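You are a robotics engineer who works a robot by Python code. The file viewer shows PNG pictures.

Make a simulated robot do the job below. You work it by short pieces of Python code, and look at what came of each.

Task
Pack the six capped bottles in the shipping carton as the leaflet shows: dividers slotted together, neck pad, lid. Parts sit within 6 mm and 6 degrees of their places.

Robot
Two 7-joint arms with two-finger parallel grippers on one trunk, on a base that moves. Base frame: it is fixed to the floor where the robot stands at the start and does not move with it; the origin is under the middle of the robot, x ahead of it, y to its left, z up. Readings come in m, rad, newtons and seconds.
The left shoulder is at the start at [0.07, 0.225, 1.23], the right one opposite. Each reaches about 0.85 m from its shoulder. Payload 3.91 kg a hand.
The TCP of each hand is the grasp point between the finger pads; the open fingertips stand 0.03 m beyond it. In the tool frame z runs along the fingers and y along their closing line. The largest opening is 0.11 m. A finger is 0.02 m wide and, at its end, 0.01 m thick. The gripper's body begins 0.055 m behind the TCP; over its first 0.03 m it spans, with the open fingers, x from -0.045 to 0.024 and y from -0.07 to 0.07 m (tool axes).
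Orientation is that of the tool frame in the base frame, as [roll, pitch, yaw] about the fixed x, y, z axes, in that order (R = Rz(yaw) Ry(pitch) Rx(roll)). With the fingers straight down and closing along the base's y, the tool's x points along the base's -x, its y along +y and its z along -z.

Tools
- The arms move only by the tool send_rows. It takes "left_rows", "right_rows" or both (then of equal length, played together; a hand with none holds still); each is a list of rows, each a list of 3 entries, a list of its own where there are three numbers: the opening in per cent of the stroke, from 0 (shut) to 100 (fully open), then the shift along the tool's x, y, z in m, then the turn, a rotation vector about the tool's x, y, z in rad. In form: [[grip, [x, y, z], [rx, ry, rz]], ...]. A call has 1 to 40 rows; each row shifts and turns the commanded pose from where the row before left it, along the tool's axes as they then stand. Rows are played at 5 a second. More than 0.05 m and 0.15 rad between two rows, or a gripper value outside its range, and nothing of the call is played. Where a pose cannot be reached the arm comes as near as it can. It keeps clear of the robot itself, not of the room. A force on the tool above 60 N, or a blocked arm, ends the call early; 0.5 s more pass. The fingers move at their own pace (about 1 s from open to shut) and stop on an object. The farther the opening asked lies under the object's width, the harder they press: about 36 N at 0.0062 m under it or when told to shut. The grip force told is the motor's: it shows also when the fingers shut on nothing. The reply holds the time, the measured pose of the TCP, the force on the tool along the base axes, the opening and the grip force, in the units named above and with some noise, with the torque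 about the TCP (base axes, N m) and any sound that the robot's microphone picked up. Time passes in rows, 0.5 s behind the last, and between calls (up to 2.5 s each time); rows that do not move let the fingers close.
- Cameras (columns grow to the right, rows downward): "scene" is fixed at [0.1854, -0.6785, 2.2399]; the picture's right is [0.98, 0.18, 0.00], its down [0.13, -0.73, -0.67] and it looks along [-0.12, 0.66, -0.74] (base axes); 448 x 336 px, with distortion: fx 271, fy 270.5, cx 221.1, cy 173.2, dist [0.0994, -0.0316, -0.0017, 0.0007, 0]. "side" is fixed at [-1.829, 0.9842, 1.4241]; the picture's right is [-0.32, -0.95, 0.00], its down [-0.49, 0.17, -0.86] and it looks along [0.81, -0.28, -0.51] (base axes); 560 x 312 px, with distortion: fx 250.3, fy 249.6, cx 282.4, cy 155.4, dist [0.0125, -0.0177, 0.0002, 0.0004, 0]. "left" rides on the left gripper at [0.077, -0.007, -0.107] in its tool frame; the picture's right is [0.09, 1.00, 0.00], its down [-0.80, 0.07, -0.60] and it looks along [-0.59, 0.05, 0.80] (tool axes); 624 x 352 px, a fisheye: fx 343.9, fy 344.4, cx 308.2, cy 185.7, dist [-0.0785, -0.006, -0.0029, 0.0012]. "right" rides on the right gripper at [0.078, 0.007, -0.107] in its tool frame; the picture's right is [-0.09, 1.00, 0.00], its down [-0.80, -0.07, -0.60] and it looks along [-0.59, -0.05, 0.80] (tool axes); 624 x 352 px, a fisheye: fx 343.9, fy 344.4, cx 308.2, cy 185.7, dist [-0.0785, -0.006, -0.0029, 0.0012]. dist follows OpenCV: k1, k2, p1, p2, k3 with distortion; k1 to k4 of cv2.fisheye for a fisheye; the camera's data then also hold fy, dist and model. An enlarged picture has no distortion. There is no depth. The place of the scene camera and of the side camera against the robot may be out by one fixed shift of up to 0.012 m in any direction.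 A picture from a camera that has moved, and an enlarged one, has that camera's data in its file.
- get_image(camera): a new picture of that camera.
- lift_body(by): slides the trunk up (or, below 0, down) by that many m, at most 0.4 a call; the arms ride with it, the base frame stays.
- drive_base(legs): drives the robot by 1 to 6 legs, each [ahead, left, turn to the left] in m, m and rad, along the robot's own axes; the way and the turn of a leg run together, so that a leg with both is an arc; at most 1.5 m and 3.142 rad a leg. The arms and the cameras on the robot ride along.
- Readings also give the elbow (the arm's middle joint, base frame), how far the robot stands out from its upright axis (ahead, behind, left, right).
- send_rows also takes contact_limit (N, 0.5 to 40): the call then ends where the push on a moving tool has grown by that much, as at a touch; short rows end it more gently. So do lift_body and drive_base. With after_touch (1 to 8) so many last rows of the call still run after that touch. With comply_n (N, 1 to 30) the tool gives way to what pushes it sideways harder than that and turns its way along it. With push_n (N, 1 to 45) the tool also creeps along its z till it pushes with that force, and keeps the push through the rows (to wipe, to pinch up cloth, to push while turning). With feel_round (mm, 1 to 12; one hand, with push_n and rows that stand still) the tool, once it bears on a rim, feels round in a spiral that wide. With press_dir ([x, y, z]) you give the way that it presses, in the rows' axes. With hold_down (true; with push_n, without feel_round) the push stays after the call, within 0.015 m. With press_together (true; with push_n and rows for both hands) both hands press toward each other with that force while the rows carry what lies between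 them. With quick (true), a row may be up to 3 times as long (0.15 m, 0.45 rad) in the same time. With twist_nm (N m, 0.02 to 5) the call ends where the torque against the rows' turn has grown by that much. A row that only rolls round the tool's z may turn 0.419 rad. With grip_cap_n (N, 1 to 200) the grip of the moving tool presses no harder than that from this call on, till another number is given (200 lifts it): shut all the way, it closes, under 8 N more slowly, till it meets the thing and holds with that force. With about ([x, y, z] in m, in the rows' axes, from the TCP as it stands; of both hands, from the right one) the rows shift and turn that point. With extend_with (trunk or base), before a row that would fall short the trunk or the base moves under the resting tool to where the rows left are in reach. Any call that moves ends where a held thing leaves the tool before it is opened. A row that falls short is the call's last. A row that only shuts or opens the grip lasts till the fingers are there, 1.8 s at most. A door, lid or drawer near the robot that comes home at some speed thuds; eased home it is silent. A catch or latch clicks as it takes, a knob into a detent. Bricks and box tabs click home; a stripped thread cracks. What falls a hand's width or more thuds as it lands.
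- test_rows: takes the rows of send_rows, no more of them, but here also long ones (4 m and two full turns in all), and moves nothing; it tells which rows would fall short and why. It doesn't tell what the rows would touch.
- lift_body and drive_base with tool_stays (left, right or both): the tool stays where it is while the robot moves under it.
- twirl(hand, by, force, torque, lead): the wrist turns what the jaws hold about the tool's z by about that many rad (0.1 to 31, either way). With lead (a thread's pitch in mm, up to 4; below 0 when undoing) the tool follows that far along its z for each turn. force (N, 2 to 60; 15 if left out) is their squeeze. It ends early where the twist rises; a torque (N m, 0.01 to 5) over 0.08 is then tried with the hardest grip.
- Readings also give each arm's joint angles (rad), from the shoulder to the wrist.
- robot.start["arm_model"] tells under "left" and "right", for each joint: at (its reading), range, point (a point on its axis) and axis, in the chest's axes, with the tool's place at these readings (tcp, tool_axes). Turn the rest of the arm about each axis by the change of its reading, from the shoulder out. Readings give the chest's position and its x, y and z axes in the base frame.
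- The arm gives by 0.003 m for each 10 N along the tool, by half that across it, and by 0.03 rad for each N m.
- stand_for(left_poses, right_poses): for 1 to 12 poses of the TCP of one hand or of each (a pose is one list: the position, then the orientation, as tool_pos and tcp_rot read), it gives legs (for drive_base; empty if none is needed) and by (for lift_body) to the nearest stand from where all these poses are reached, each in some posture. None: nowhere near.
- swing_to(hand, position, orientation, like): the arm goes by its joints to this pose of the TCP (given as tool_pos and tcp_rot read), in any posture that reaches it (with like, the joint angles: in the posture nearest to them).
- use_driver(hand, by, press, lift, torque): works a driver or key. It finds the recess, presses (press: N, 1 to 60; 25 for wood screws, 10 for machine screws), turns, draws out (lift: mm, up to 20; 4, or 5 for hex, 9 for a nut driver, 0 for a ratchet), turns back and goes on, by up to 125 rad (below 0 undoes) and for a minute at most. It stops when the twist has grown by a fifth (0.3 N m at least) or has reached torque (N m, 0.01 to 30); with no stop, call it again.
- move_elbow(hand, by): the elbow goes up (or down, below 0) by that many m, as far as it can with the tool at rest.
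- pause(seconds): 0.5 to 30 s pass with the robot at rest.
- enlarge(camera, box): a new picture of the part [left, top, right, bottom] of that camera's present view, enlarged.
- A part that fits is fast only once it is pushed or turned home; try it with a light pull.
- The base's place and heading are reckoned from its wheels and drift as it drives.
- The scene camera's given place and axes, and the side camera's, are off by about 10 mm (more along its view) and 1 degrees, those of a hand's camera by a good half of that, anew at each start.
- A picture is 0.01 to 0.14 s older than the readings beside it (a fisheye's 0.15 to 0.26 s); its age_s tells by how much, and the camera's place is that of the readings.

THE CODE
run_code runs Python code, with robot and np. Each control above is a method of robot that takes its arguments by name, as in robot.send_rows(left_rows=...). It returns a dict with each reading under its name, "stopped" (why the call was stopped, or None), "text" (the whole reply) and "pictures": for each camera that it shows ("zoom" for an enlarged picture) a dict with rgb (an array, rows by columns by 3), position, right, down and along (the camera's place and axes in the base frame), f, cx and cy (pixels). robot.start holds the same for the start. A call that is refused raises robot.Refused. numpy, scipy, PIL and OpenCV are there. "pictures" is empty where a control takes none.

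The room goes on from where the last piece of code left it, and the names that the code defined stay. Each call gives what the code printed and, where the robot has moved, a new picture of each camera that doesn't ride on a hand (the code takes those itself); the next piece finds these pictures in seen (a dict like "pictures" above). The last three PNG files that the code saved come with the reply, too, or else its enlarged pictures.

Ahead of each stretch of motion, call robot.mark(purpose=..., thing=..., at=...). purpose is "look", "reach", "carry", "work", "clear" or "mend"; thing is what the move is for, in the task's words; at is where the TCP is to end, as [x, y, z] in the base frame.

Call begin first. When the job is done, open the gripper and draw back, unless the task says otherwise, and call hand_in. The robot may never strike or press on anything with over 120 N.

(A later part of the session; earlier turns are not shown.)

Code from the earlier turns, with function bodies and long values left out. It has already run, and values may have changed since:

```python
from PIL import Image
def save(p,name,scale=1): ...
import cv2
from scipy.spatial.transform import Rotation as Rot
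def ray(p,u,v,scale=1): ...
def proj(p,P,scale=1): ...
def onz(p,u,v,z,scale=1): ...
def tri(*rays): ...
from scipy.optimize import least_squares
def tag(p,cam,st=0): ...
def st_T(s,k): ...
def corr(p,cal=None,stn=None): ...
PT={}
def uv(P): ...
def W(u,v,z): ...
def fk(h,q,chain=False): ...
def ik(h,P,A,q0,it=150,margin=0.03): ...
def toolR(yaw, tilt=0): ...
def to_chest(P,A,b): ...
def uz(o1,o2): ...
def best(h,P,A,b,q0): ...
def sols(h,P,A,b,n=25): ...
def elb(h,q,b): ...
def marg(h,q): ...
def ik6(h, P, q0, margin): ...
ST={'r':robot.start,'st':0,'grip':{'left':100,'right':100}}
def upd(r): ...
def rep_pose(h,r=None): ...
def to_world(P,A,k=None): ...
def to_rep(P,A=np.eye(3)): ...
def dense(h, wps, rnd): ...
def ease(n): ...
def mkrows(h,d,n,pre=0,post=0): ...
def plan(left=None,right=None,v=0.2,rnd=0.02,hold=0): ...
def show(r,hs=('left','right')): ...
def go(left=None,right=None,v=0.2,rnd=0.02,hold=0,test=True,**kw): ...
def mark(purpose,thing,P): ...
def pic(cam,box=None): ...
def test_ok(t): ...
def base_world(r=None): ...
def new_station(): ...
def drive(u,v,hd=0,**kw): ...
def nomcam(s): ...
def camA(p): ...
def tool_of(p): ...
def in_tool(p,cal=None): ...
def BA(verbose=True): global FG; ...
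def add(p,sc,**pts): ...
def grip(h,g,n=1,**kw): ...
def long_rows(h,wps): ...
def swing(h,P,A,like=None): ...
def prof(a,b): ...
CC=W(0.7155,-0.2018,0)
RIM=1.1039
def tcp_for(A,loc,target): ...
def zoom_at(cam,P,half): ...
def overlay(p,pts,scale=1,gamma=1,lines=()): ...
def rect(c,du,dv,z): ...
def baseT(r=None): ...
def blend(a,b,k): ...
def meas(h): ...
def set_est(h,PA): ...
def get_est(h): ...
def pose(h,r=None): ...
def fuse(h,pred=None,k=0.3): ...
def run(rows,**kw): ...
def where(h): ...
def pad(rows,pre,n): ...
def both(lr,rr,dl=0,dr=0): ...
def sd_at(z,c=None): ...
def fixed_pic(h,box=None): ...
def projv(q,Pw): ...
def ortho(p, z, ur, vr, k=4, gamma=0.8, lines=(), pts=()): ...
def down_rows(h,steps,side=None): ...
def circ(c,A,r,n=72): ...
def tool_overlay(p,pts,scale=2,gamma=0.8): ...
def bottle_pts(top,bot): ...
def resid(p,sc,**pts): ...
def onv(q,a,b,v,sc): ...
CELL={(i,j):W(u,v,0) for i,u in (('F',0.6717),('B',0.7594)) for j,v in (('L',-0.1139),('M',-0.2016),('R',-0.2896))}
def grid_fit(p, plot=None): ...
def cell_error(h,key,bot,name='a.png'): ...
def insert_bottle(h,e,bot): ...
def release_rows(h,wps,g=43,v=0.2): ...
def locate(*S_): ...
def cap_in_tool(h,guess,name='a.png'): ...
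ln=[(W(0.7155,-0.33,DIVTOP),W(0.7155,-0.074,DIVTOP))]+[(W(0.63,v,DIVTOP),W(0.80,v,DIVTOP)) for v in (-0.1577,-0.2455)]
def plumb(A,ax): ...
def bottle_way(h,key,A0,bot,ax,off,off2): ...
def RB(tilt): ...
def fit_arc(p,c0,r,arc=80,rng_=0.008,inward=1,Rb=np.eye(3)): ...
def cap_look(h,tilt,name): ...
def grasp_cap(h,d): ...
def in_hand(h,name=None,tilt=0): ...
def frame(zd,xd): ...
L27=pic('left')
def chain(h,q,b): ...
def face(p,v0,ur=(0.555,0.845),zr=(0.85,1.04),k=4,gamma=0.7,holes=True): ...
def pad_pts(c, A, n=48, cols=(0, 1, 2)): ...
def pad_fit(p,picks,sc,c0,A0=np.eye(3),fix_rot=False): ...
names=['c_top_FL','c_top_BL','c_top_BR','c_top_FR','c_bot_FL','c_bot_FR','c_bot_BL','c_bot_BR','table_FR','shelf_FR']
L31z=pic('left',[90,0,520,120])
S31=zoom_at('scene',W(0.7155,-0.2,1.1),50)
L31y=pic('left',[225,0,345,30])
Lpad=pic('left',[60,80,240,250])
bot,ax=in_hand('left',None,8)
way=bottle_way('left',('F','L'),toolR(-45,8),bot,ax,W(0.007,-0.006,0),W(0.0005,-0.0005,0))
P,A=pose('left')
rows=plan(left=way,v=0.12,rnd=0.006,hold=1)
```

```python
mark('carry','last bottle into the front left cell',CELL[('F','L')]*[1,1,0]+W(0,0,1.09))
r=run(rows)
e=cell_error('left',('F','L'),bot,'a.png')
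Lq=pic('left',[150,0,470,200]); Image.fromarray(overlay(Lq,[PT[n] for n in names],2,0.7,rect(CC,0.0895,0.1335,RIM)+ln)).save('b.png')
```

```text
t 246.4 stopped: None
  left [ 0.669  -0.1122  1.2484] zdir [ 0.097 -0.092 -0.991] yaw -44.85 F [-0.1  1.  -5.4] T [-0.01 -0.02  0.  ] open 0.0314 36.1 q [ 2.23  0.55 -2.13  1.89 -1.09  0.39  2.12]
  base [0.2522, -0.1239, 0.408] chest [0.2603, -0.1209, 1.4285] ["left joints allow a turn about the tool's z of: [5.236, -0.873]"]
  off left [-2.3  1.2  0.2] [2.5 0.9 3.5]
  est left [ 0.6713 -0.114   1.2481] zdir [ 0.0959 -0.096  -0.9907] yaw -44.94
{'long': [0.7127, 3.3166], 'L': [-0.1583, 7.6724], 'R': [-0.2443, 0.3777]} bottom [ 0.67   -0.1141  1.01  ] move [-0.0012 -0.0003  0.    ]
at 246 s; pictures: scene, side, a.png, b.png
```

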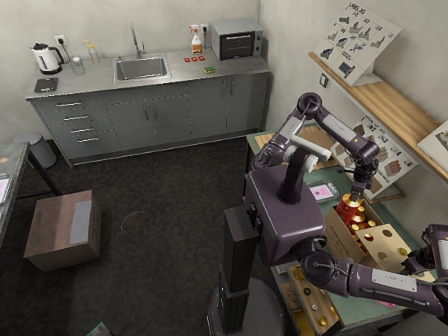

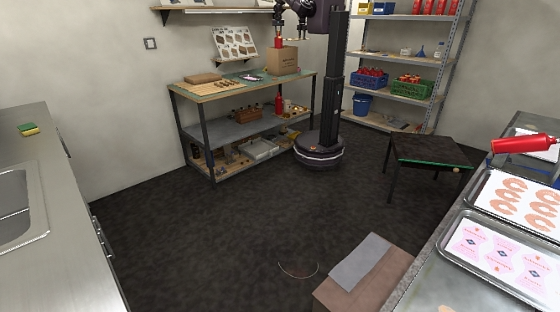

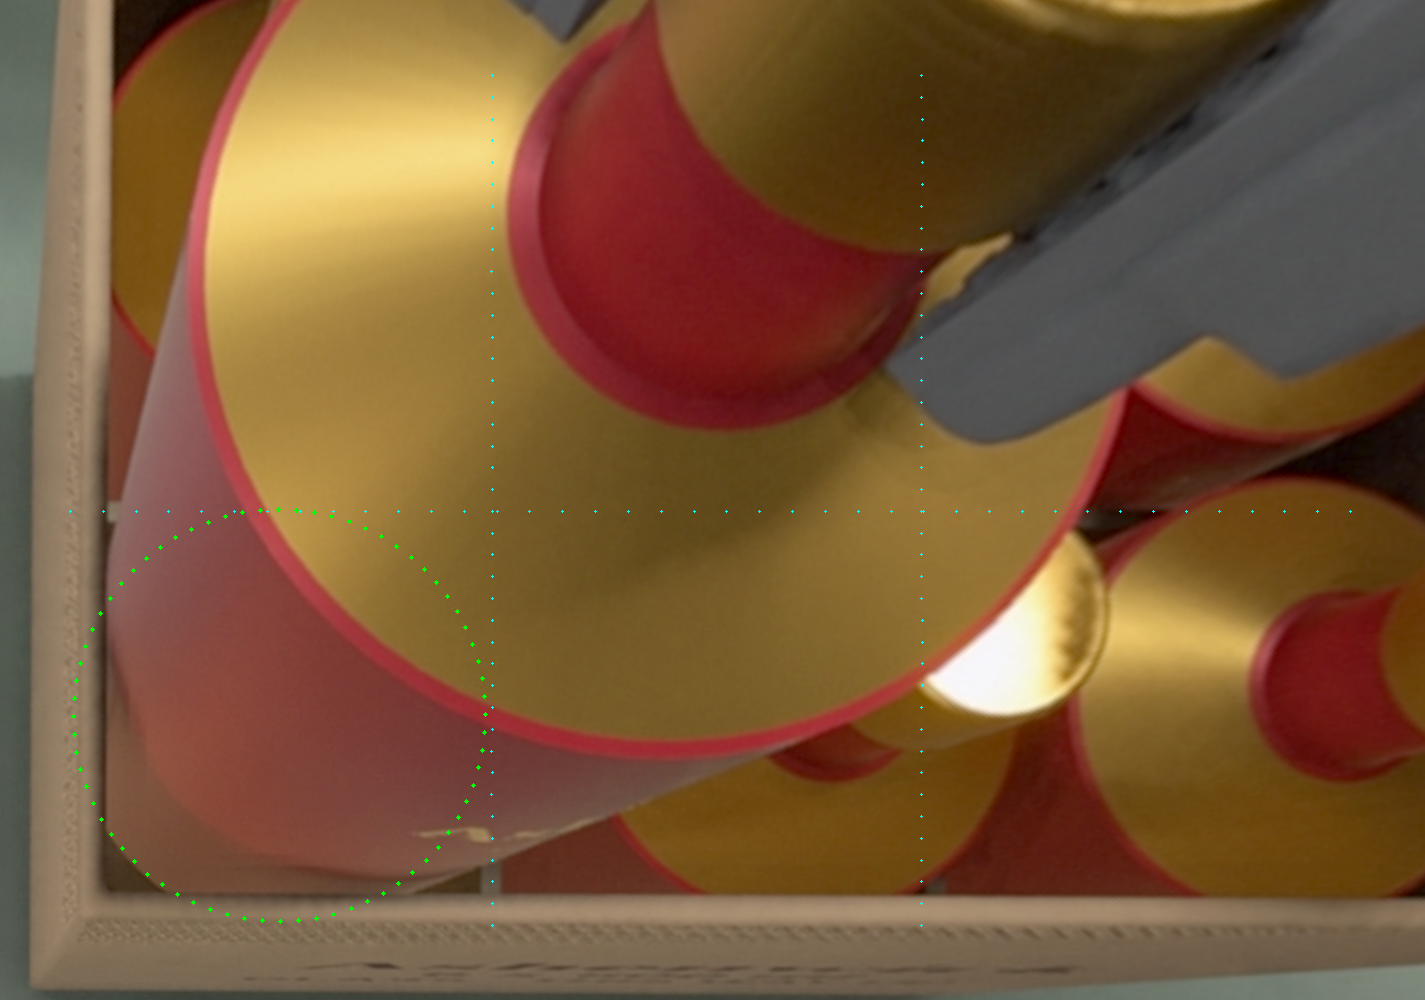

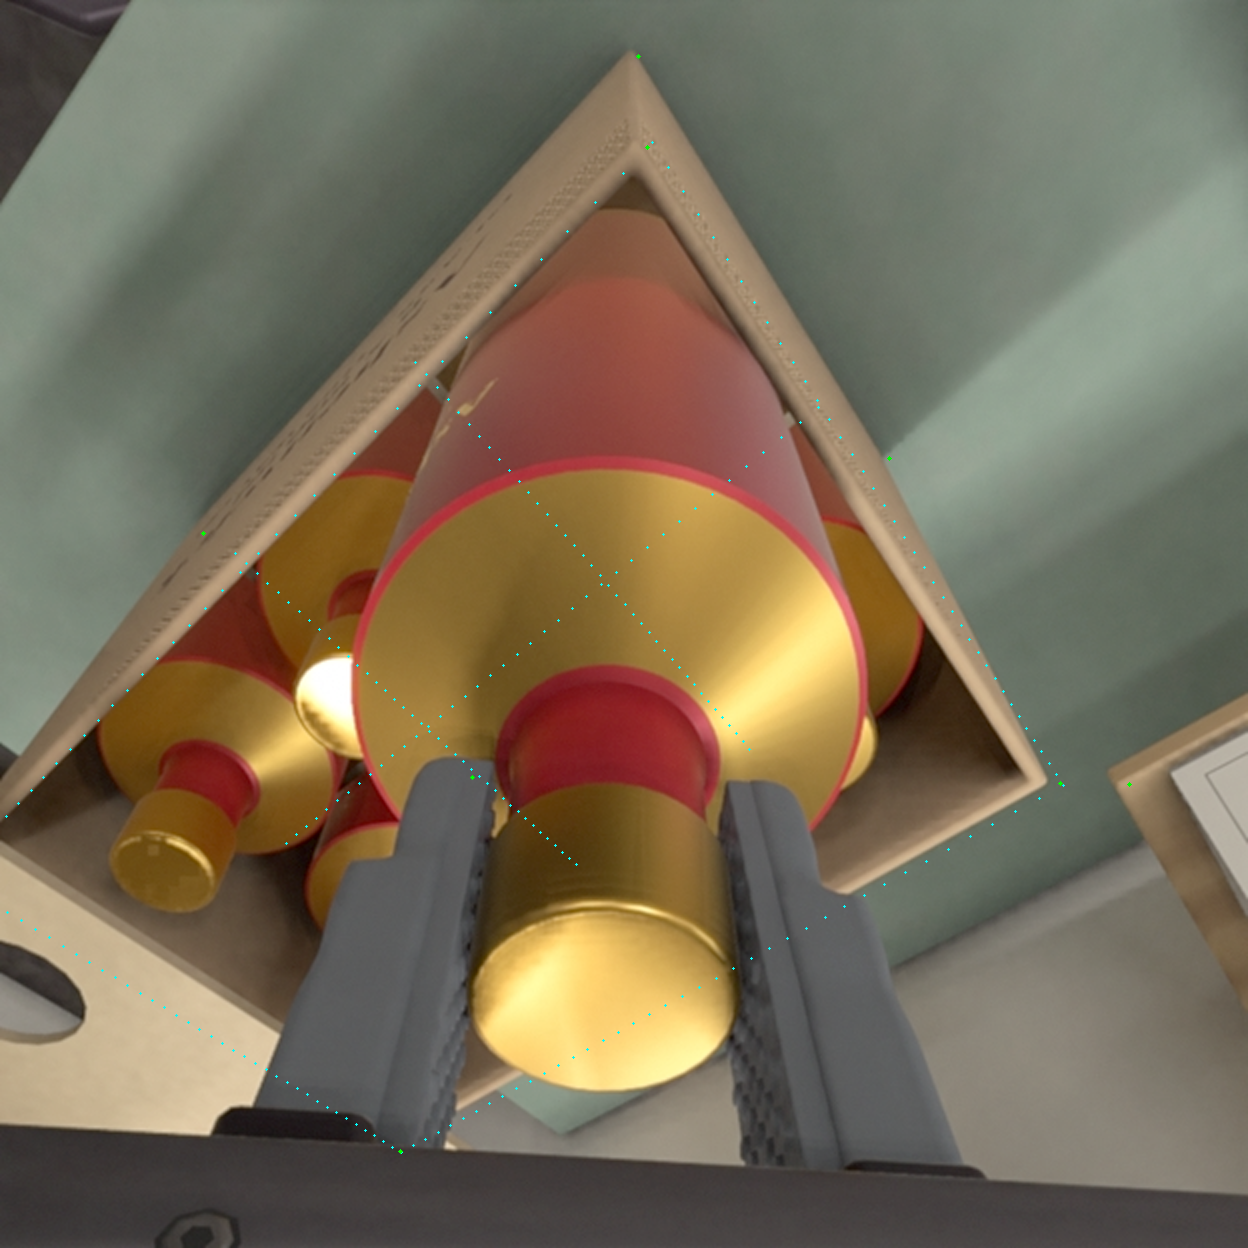

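```python
r,ok=insert_bottle('left',e,bot); print(ok)
Lq=pic('left',[100,0,520,260]); save(Lq,'a.png',1.5)
```

```text
t 248.1 stopped: None
  left [ 0.669  -0.1138  1.2272] zdir [ 0.097 -0.092 -0.991] yaw -44.85 F [-1.4  0.9 -5.4] T [0.   0.03 0.01] open 0.0314 36.0 q [ 2.18  0.55 -2.14  1.89 -1.06  0.35  2.12]
  base [0.2522, -0.124, 0.408] chest [0.2604, -0.1211, 1.4285] ["left joints allow a turn about the tool's z of: [5.236, -0.873]"]
  off left [-0.5 -0.1 -1.6] [ 2.  -0.6  2.6]
  est left [ 0.67   -0.1144  1.2276] zdir [ 0.0962 -0.0953 -0.9908] yaw -44.89
t 250.2 stopped: None
  left [ 0.6686 -0.113   1.0978] zdir [ 0.097 -0.092 -0.991] yaw -44.85 F [-0.8 -0.4 -6.1] T [-0.02 -0.01 -0.05] open 0.0314 35.6 q [ 1.89  0.5  -2.22  1.81 -0.91  0.09  2.07]
  base [0.2522, -0.1239, 0.408] chest [0.2606, -0.1209, 1.4284] ["left joints allow a turn about the tool's z of: [5.236, -1.047]"]
  off left [-1.1  0.8 -0. ] [ 1.1 -0.7  1.3]
  est left [ 0.6697 -0.1141  1.097 ] zdir [ 0.0964 -0.095  -0.9908] yaw -44.87
t 251.9 stopped: stopped in row 6 (left hand): the force on the tool changed by as much as was asked; the commanded pose now lies on the row's line, as far along as the tool got
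  left [ 0.669  -0.1158  1.0881] zdir [ 0.095 -0.091 -0.991] yaw -44.85 F [-0.3  0.1 -4.2] T [ 0.   -0.01  0.02] open 0.0314 36.4 q [ 1.87  0.49 -2.22  1.79 -0.9   0.08  2.07]
  base [0.2522, -0.1239, 0.408] chest [0.2603, -0.1212, 1.4284] ["left joints allow a turn about the tool's z of: [5.236, -1.047]", "stopped in row 6 (left hand): the force on the tool changed by as much as was asked; the commanded pose now lies on the row's line, as far along as the tool got"]
  off left [-0.4 -1.7  7.4] [1.7 1.3 1.1]
  est left [ 0.6693 -0.1158  1.0884] zdir [ 0.0952 -0.0932 -0.9911] yaw -44.81
bottom [ 0.6691 -0.1151  0.8504]
True
at 252 s; pictures: scene, side, a.png
```

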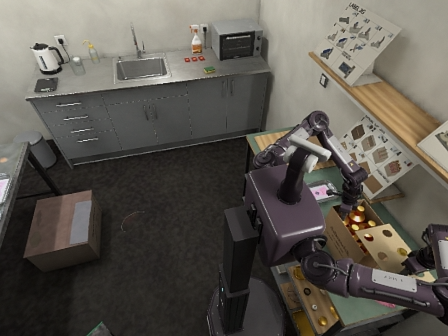

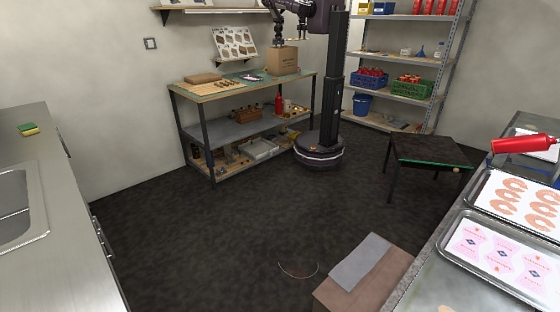

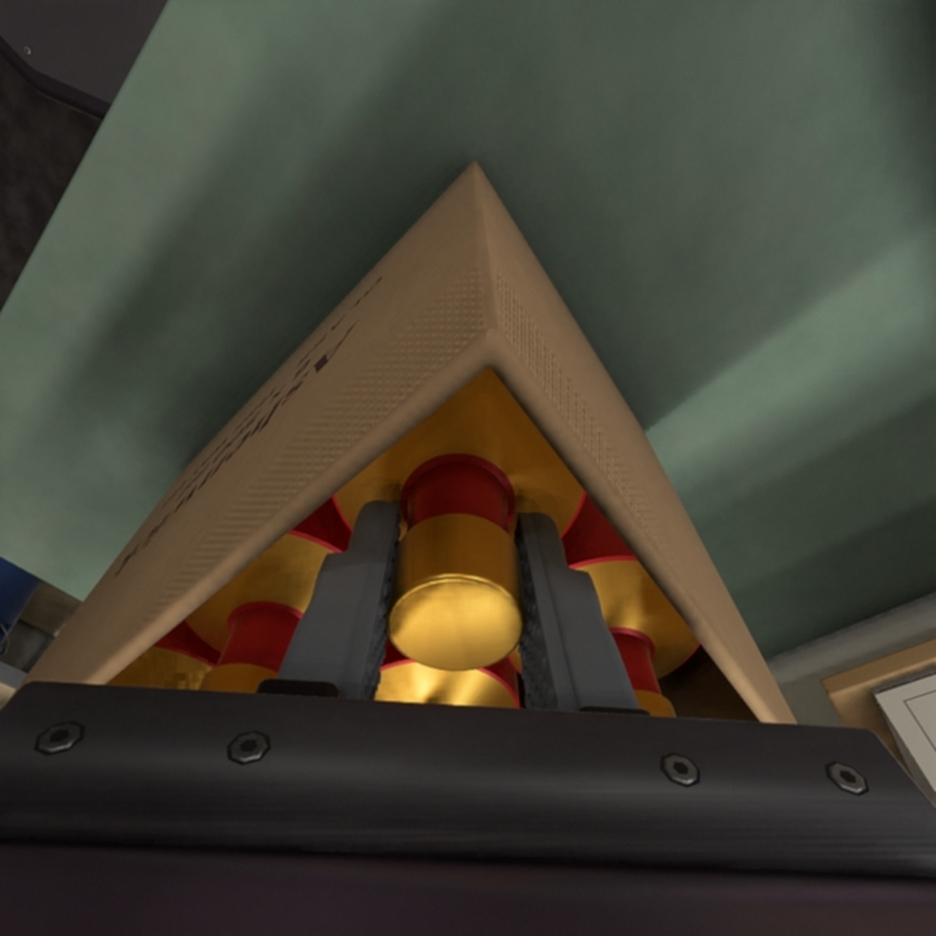

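```python
def lidR(h,pitch=33,yaw=30):
    s=1 if h=='right' else -1; p,y=np.radians(pitch),np.radians(yaw)
    f=np.array([np.cos(p),0,-np.sin(p)]); z=f*np.cos(y)+np.array([0,s,0])*np.sin(y); x=f*np.sin(y)-np.array([0,s,0])*np.cos(y)
    return frame(z,x)
TIPC=np.array([-0.0095,0,0.029])   # the finger ends' edge that touches the lid
qL=np.array(ST['r']['left_joint angles']); qR=np.array(ST['r']['right_joint angles'])
for tz in (1.15,1.2,1.25,1.3):
    b=[0.187,0.567,0,tz]; q=[1.0,0.3,-1.2,1.0,-0.3,0.3,0.5]
    for (u,z) in ((0.958,0.885),(0.85,0.96),(0.75,1.05),(0.7085,1.16),(0.7085,1.093)):
        A_=lidR('right'); q,e=best('right',tcp_for(A_,TIPC,W(u,0.427,z)),A_,b,q); print(tz,u,z,q.round(2),round(e,4),elb('right',q,b).round(2),round(marg('right',q),2))
def sim_view(h,P,A,bg):
    pts=[A.T@(X-P) for a,b_ in rect(CC,0.0895,0.1335,RIM) for X in np.linspace(a,b_,30)]
    for c_ in CELL.values(): pts+=[A.T@(X-P) for X in circ(c_*[1,1,0]+W(0,0,1.097),np.eye(3),0.016,16)]
    return tool_overlay(bg,pts,1,0.4)
ims=[sim_view('left',W(0.66,0.03,1.26),toolR(-80,15),L27),sim_view('left',W(0.60,-0.02,1.27),lidR('left'),L27),sim_view('left',W(0.62,0.0,1.25),lidR('left',55,30),L27),sim_view('left',W(0.64,0.0,1.25),lidR('left',70,35),L27)]
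Image.fromarray(np.vstack([np.hstack(ims[:2]),np.hstack(ims[2:])])).save('a.png')
```

```text
1.15 0.958 0.885 [ 1.24  0.68 -1.43  1.14 -0.35  0.05  0.05] 0.0 [0.49 0.17 1.07] 1.08
1.15 0.85 0.96 [ 1.27  1.03 -1.36  1.75 -0.46 -0.16  0.22] 0.0 [0.42 0.09 1.1 ] 0.76
1.15 0.75 1.05 [ 1.4   1.28 -1.23  2.16 -0.69 -0.21  0.49] 0.0001 [0.36 0.06 1.14] 0.35
1.15 0.7085 1.16 [ 1.65  1.27 -1.06  2.22 -1.03 -0.05  0.75] 0.0 [0.36 0.06 1.17] 0.3
1.15 0.7085 1.093 [ 1.49  1.36 -1.14  2.29 -0.83 -0.16  0.65] 0.0 [0.34 0.05 1.15] 0.22
1.2 0.958 0.885 [ 1.17  0.62 -1.46  1.05 -0.26  0.09  0.01] 0.0 [0.49 0.18 1.1 ] 1.01
1.2 0.85 0.96 [ 1.18  1.01 -1.4   1.71 -0.34 -0.16  0.14] 0.0 [0.42 0.1  1.14] 0.81
1.2 0.75 1.05 [ 1.28  1.3  -1.3   2.16 -0.53 -0.26  0.37] 0.0001 [0.35 0.06 1.18] 0.35
1.2 0.7085 1.16 [ 1.52  1.34 -1.11  2.28 -0.88 -0.13  0.68] 0.0 [0.34 0.05 1.2 ] 0.23
1.2 0.7085 1.093 [ 1.36  1.4  -1.22  2.32 -0.66 -0.23  0.53] 0.0002 [0.32 0.05 1.19] 0.2
1.25 0.958 0.885 [ 1.1   0.55 -1.48  0.91 -0.17  0.16 -0.02] 0.0 [0.49 0.2  1.13] 0.87
1.25 0.85 0.96 [ 1.09  0.97 -1.44  1.64 -0.22 -0.14  0.07] 0.0 [0.42 0.1  1.17] 0.88
1.25 0.75 1.05 [ 1.16  1.29 -1.36  2.13 -0.37 -0.28  0.25] 0.0001 [0.35 0.06 1.21] 0.38
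1.25 0.7085 1.16 [ 1.39  1.38 -1.18  2.31 -0.72 -0.21  0.57] 0.0 [0.33 0.05 1.24] 0.2
1.25 0.7085 1.093 [ 1.23  1.41 -1.3   2.31 -0.48 -0.29  0.38] 0.0001 [0.32 0.05 1.23] 0.21
1.3 0.958 0.885 [ 1.03  0.43 -1.5   0.7  -0.1   0.25 -0.05] 0.0001 [0.5  0.23 1.16] 0.67
1.3 0.85 0.96 [ 1.01  0.91 -1.47  1.54 -0.12 -0.1   0.01] 0.0 [0.42 0.11 1.2 ] 0.97
1.3 0.75 1.05 [ 1.05  1.25 -1.41  2.07 -0.22 -0.29  0.12] 0.0 [0.35 0.06 1.25] 0.44
1.3 0.7085 1.16 [ 1.26  1.41 -1.25  2.31 -0.55 -0.27  0.43] 0.0 [0.32 0.05 1.28] 0.2
1.3 0.7085 1.093 [ 1.11  1.39 -1.37  2.27 -0.3  -0.32  0.22] 0.0001 [0.32 0.05 1.27] 0.25
at 252 s; pictures: a.png
```

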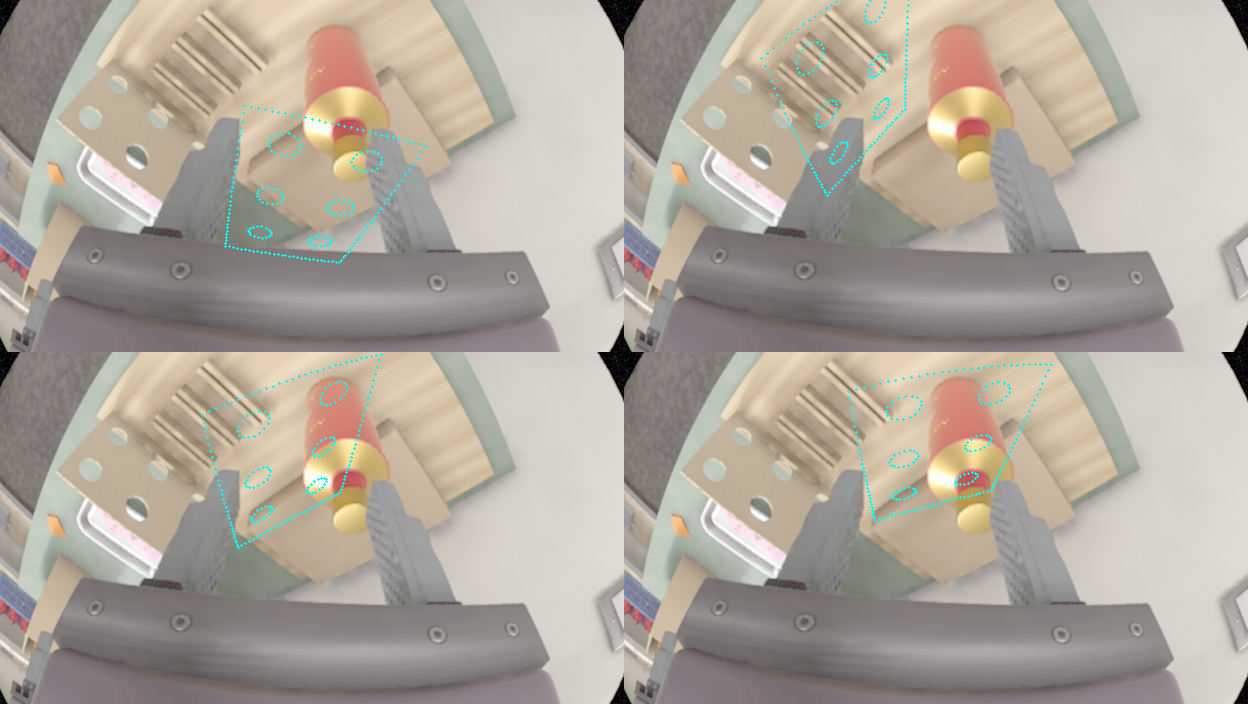

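```python
P,A=pose('left'); Pv=W(0.675,-0.02,1.265); Av=lidR('left',62,30)
rows=release_rows('left',[(P+W(0,0,0.075),A),(Pv,Av)],43,0.2)
t=robot.test_rows(**rows); print(t['text'])
if test_ok(t):
    mark('clear','last bottle',Pv); r=run(rows)
    L32=zoom_at('left',W(0.7155,-0.2,1.1),110)
    caps=[X for c_ in CELL.values() for X in circ(c_*[1,1,0]+W(0,0,1.097),np.eye(3),0.016,24)]
    Image.fromarray(overlay(L32,caps,2,0.7,rect(CC,0.0895,0.1335,RIM))).save('a.png')
    S32=zoom_at('scene',W(0.7155,-0.2,1.1),45); Image.fromarray(overlay(S32,caps,2.5,0.7,rect(CC,0.0895,0.1335,RIM))).save('b.png')
```

```text
every row is in reach
t 255.8 stopped: None
  left [ 0.677  -0.0164  1.2662] zdir [ 0.408 -0.503 -0.762] yaw -89.92 F [ 0.2 -0.7  0.5] T [-0.02 -0.01  0.03] open 0.0475 0.0 q [ 2.22  1.34 -2.14  2.14 -0.84  0.2   0.76]
  base [0.2522, -0.124, 0.408] chest [0.2602, -0.1209, 1.4284] ["left joints allow a turn about the tool's z of: [3.665, -2.269]"]
  off left [1.7 3.4 0.7] [-3.6 -1.3  1. ]
  est left [ 0.6755 -0.019   1.2652] zdir [ 0.407  -0.5007 -0.764 ] yaw -89.95
at 256 s; pictures: scene, side, a.png, b.png
```

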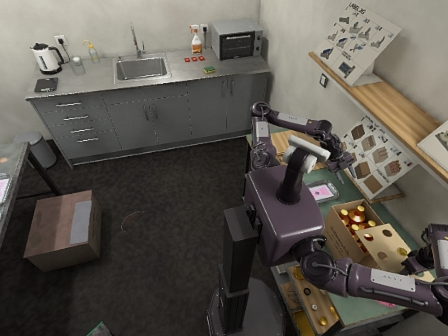

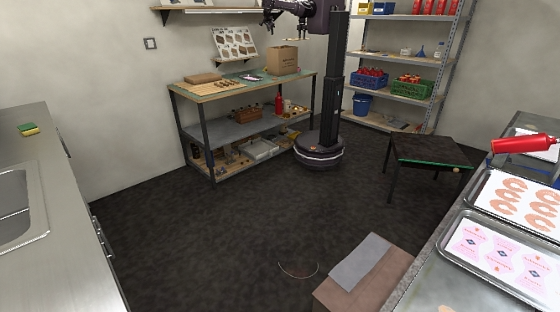

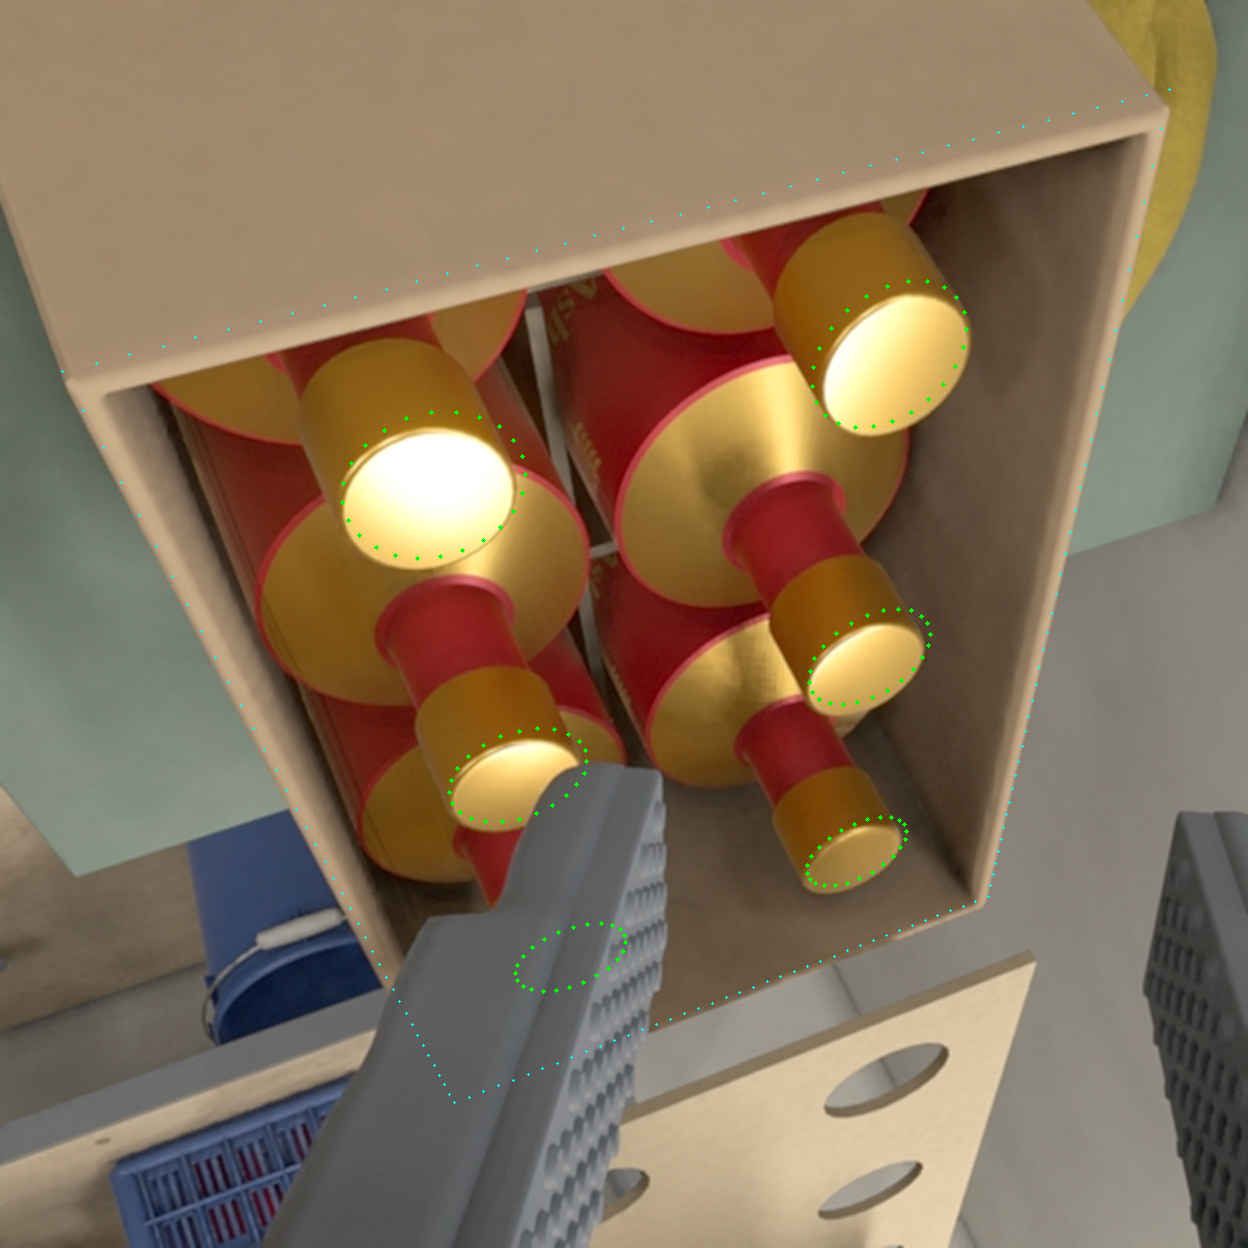

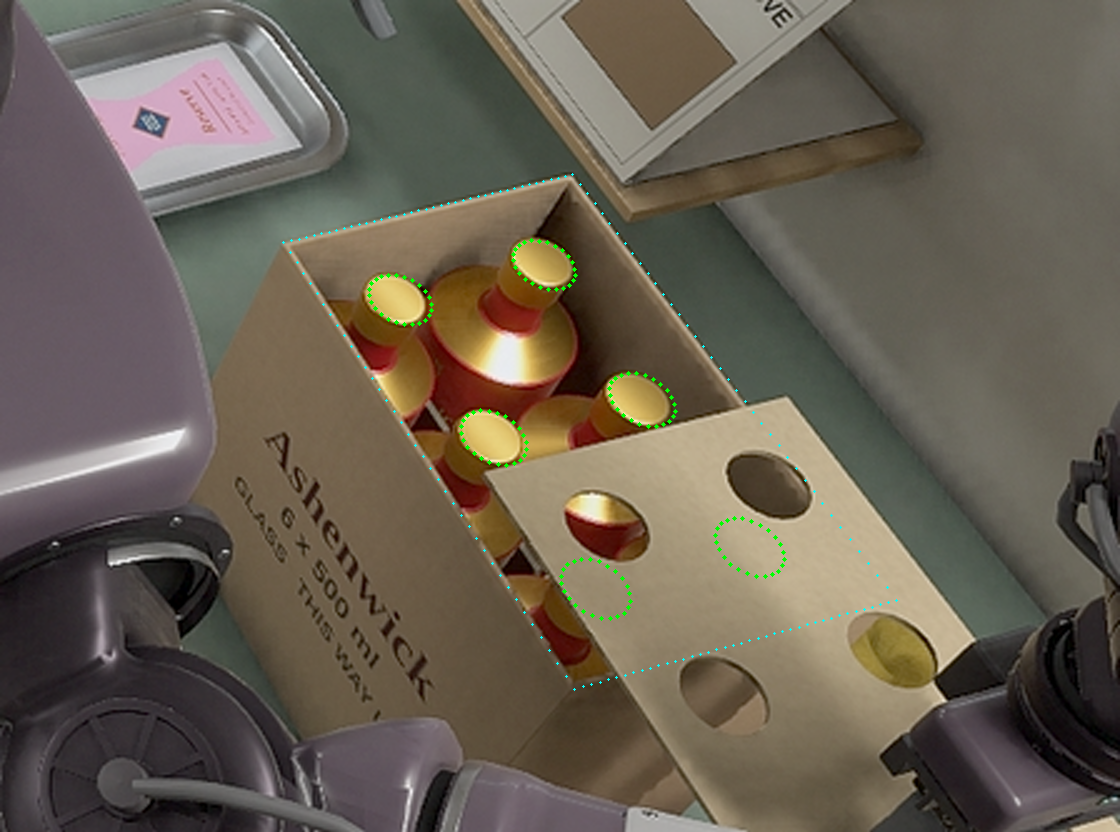

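```python
def cam_delta(q,x):
    q=dict(q); Rm=Rot.from_rotvec(x[3:]).as_matrix(); q['position']=q['position']+x[:3]
    for k in ('right','down','along'): q[k]=Rm@q[k]
    return q
def pl_res(q,sc,pts,lines):
    out=[]
    for X,px in pts:
        o,d=ray(q,*px,sc); e=(X-o)-d*((X-o)@d); out+=list(e)
    for (a,b_),px in lines:
        o,d=ray(q,*px,sc); n=np.cross(d,b_-a); out.append((a-o)@n/np.linalg.norm(n))
    return np.array(out)*1000
def cam_fit(p,sc,pts,lines,sp=0.003,sr=0.008):
    q=corr(p); f=lambda x:np.r_[pl_res(cam_delta(q,x),sc,pts,lines)/0.3,x[:3]/sp,x[3:]/sr]
    s=least_squares(f,np.zeros(6),x_scale=0.001); print('cam shift',uv(s.x[:3])*1000,uv(s.x[3:])*1000,'res',pl_res(cam_delta(q,s.x),sc,pts,lines).round(1)); return cam_delta(q,s.x)
def cpt(a,b_,z=RIM,w=0): return CC*[1,1,0]+W(a*(0.0895-w),b_*(0.1335-w),z)
ptsL=[(cpt(-1,1),(66,379)),(cpt(1,1),(1168,108)),(cpt(1,-1),(988,903)),(cpt(-1,1,w=0.004),(103,396)),(cpt(1,1,w=0.004),(1146,131))]
linesL=[((cpt(-1,1),cpt(-1,-1)),(386,985)),((cpt(-1,1),cpt(-1,1,0.85)),(0,187)),((cpt(1,1),cpt(1,1,0.85)),(1087,0)),((cpt(-1,-1),cpt(1,-1)),(660,1031))]
QL=cam_fit(L32,2,ptsL,linesL)
def ortho_q(p,q,z,ur,vr,k=4,gamma=0.8,lines=(),pts=()):
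    p2=dict(q); p2['rgb']=p['rgb']; p2['done']=1; return ortho(p2,z,ur,vr,k,gamma,lines,pts)
Image.fromarray(ortho_q(L32,QL,1.0965,(0.615,0.815),(-0.345,-0.06),5,0.8,[],caps)).save('a.png')
Image.fromarray(ortho(S32,1.0965,(0.615,0.815),(-0.345,-0.06),5,0.8,[],caps)).save('b.png')
R32z=pic('right',[130,10,500,260]); Image.fromarray(tool_overlay(R32z,pad_pts(np.array([0.0012,0,0.0222]),np.eye(3)),2)).save('c.png')
```

```text
cam shift [0.6529 0.7931 0.2211] [3.3742 4.7706 2.8238] res [-0.  -0.2  0.2  0.   0.5 -0.2 -0.1 -0.4  0.4  0.5  0.   0.1 -0.2 -0.4 -0.1 -0.2 -0.4  0.3 -0.4]
at 256 s; pictures: a.png, b.png, c.png
```

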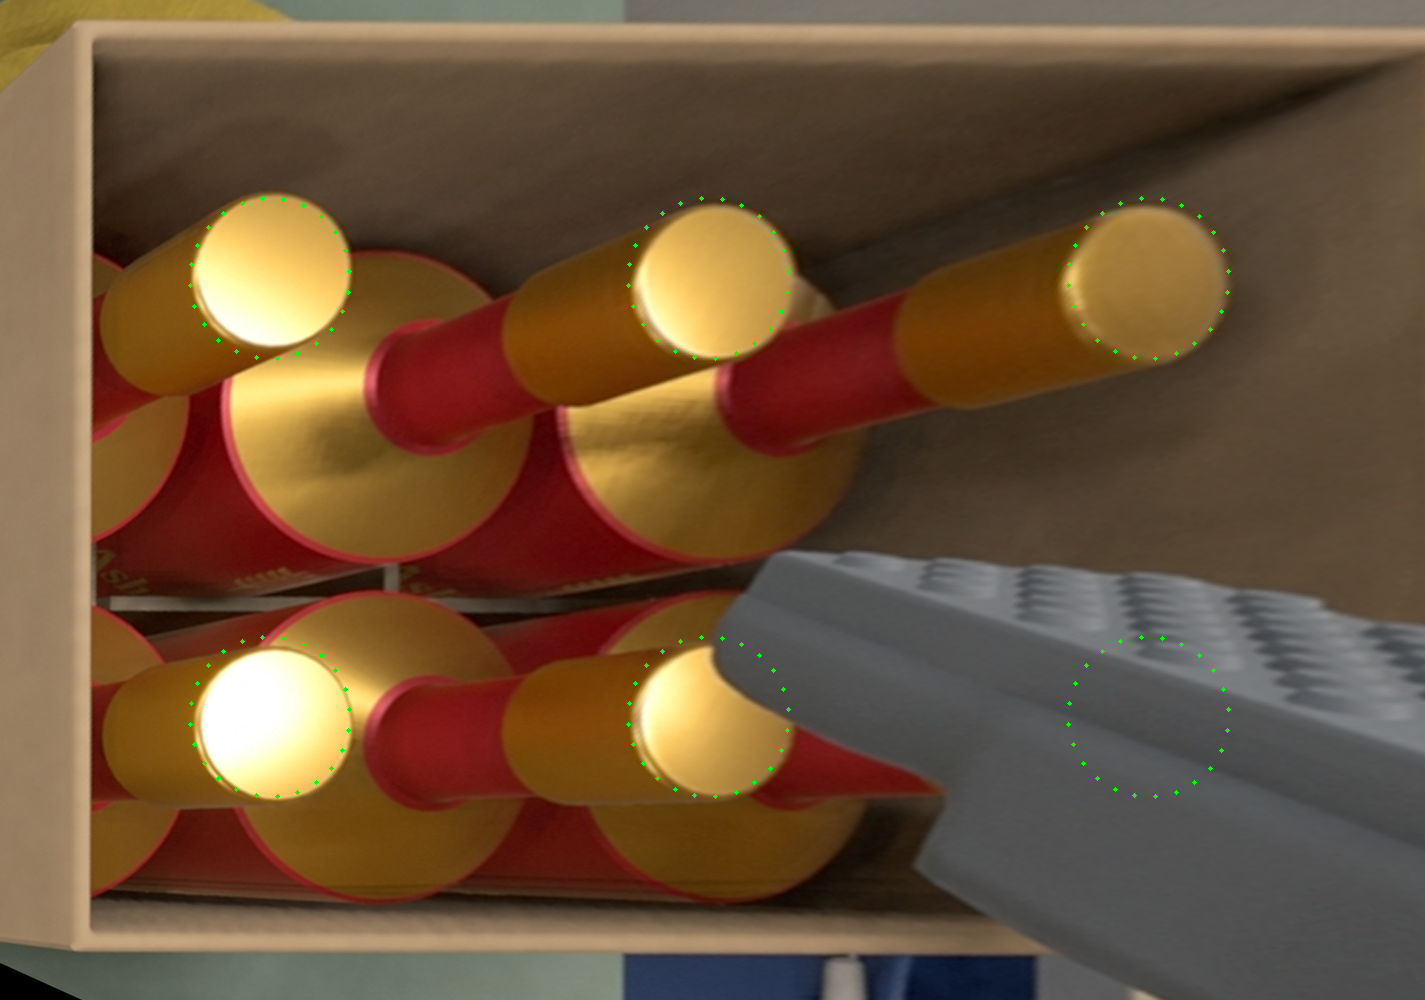

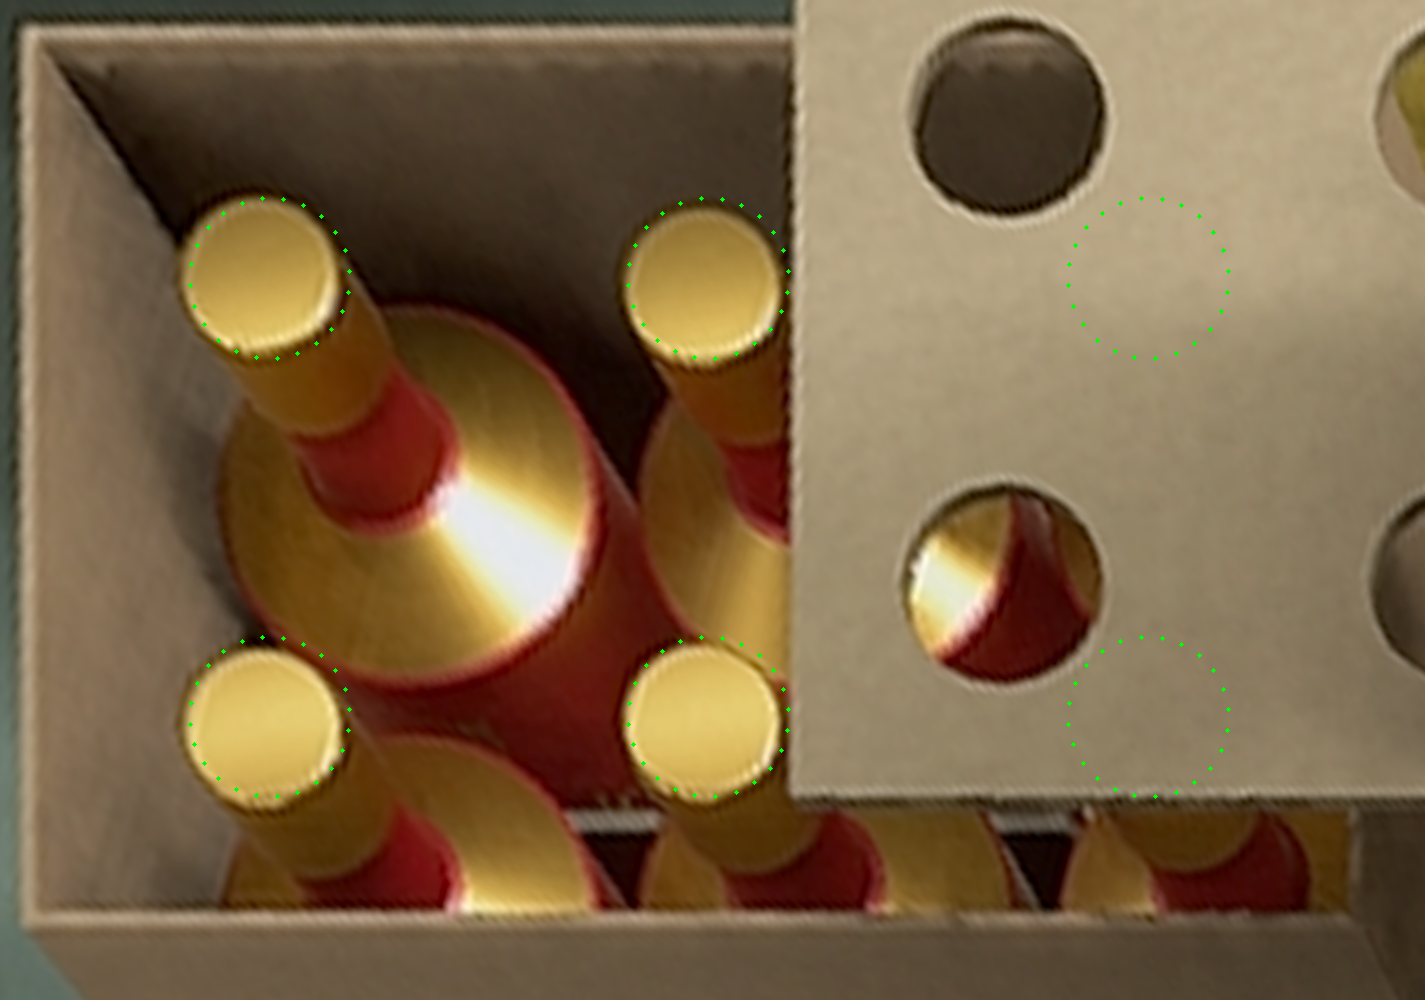

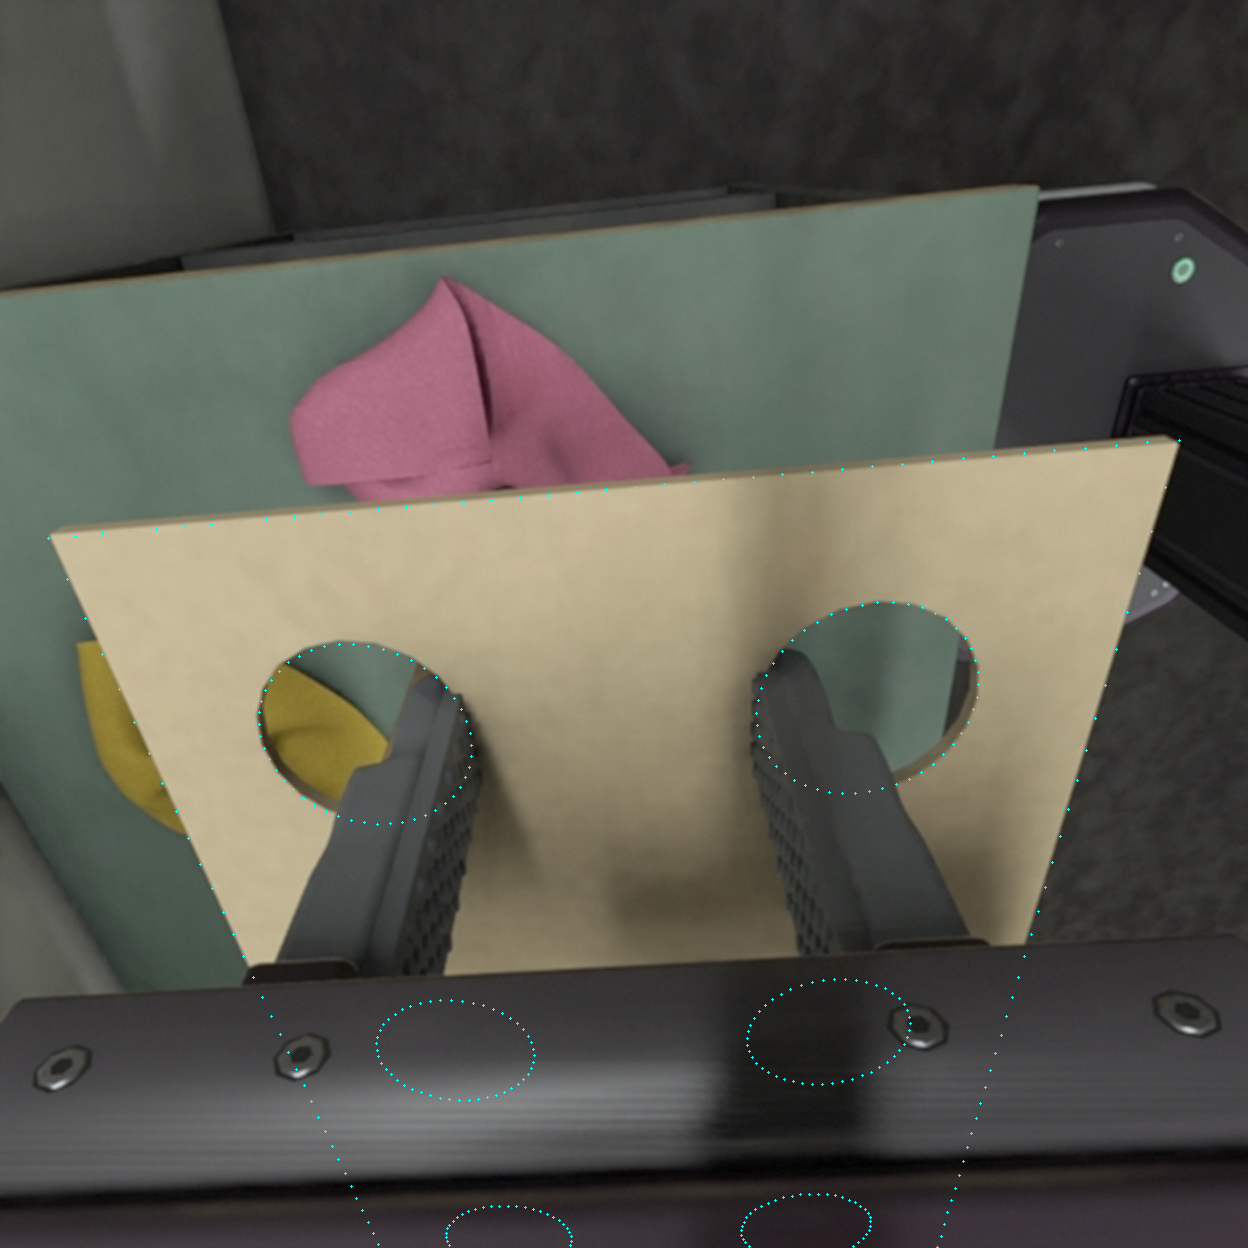

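```python
PC=np.array([0.0013,0,0.0226]); Apad=toolR(90,-4)
Pf=tcp_for(Apad,PC+[0,0,0.002],W(0.715,-0.2896,1.1255)); print(uv(Pf))
K=np.array([[0.04,-0.084,0.004],[0.04,0.084,0.004],[-0.216,0.084,0.004],[-0.216,-0.084,0.004]])
print([uv(Pf+Apad@(PC+k)).round(4).tolist() for k in K])
mark('carry','neck pad over the bottle necks',Pf-W(0,0,0.022))
r=go(right=[(Pf+W(-0.002,-0.012,0.022),toolR(90,-3)),(Pf,Apad)],v=0.12,rnd=0.012,hold=1)
def pad_world(P,A,z=0): return [P+A@X for X in pad_pts(PC+[0,0,z],np.eye(3),36)]
L33=zoom_at('left',W(0.7155,-0.2,1.1),110); Pp,Ap_=pose('right')
def overlay_q(p,q,pts,scale=2,gamma=0.7,lines=(),col=(0,255,0)):
    im=(np.clip((p['rgb']/255.)**gamma,0,1)*255).astype('uint8'); im=cv2.resize(im,None,fx=scale,fy=scale,interpolation=cv2.INTER_CUBIC)
    for a,b_ in lines:
        for f in np.linspace(0,1,40):
            c=proj(q,a+(b_-a)*f,scale)
            if np.abs(c).max()<5000: cv2.circle(im,tuple(int(round(x)) for x in c),1,(0,255,255),-1)
    for X in pts:
        c=proj(q,X,scale)
        if np.abs(c).max()<5000: cv2.circle(im,tuple(int(round(x)) for x in c),1,col,-1)
    return im
def with_pose(p,q):
    q2=dict(q)
    for k in ('f','cx','cy','rgb'): q2[k]=p[k]
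    return q2
L33=pic('left',[0,0,1,1]) if False else L33
Image.fromarray(overlay_q(L33,corr(L33),pad_world(Pp,Ap_),2,0.7,rect(CC,0.0895,0.1335,RIM))).save('a.png')
R33=pic('right',[130,10,500,260]); Image.fromarray(overlay(R33,caps,2,0.7,rect(CC,0.0895,0.1335,RIM))).save('b.png')
S33=zoom_at('scene',W(0.7155,-0.2,1.1),45); Image.fromarray(overlay_q(S33,corr(S33),pad_world(Pp,Ap_),2.5,0.7,rect(CC,0.0895,0.1335,RIM))).save('c.png')
```

```text
[ 0.715  -0.2866  1.1499]
[[0.799, -0.3296, 1.1263], [0.631, -0.3296, 1.1263], [0.631, -0.0743, 1.1084], [0.799, -0.0743, 1.1084]]
t 259.1 stopped: None
  right [ 0.7143 -0.2867  1.1507] zdir [ 0.001 -0.067 -0.998] yaw -269.93 F [-0.   0.2 -0.7] T [-0.04 -0.01 -0.01] open 0.0489 36.0 q [ 1.9   0.16 -2.13  1.41 -1.18  0.37  1.21]
  base [0.2522, -0.1239, 0.408] chest [0.2587, -0.1194, 1.4303] ["right joints allow a turn about the tool's z of: [1.92, -4.538]"]
  off right [-1.8 -0.   0.1] [ 2.  -0.9  0.9]
  est right [ 0.7145 -0.2866  1.15  ] zdir [ 0.0003 -0.0691 -0.9976] yaw -269.98
at 259 s; pictures: scene, side, a.png, b.png, c.png
```

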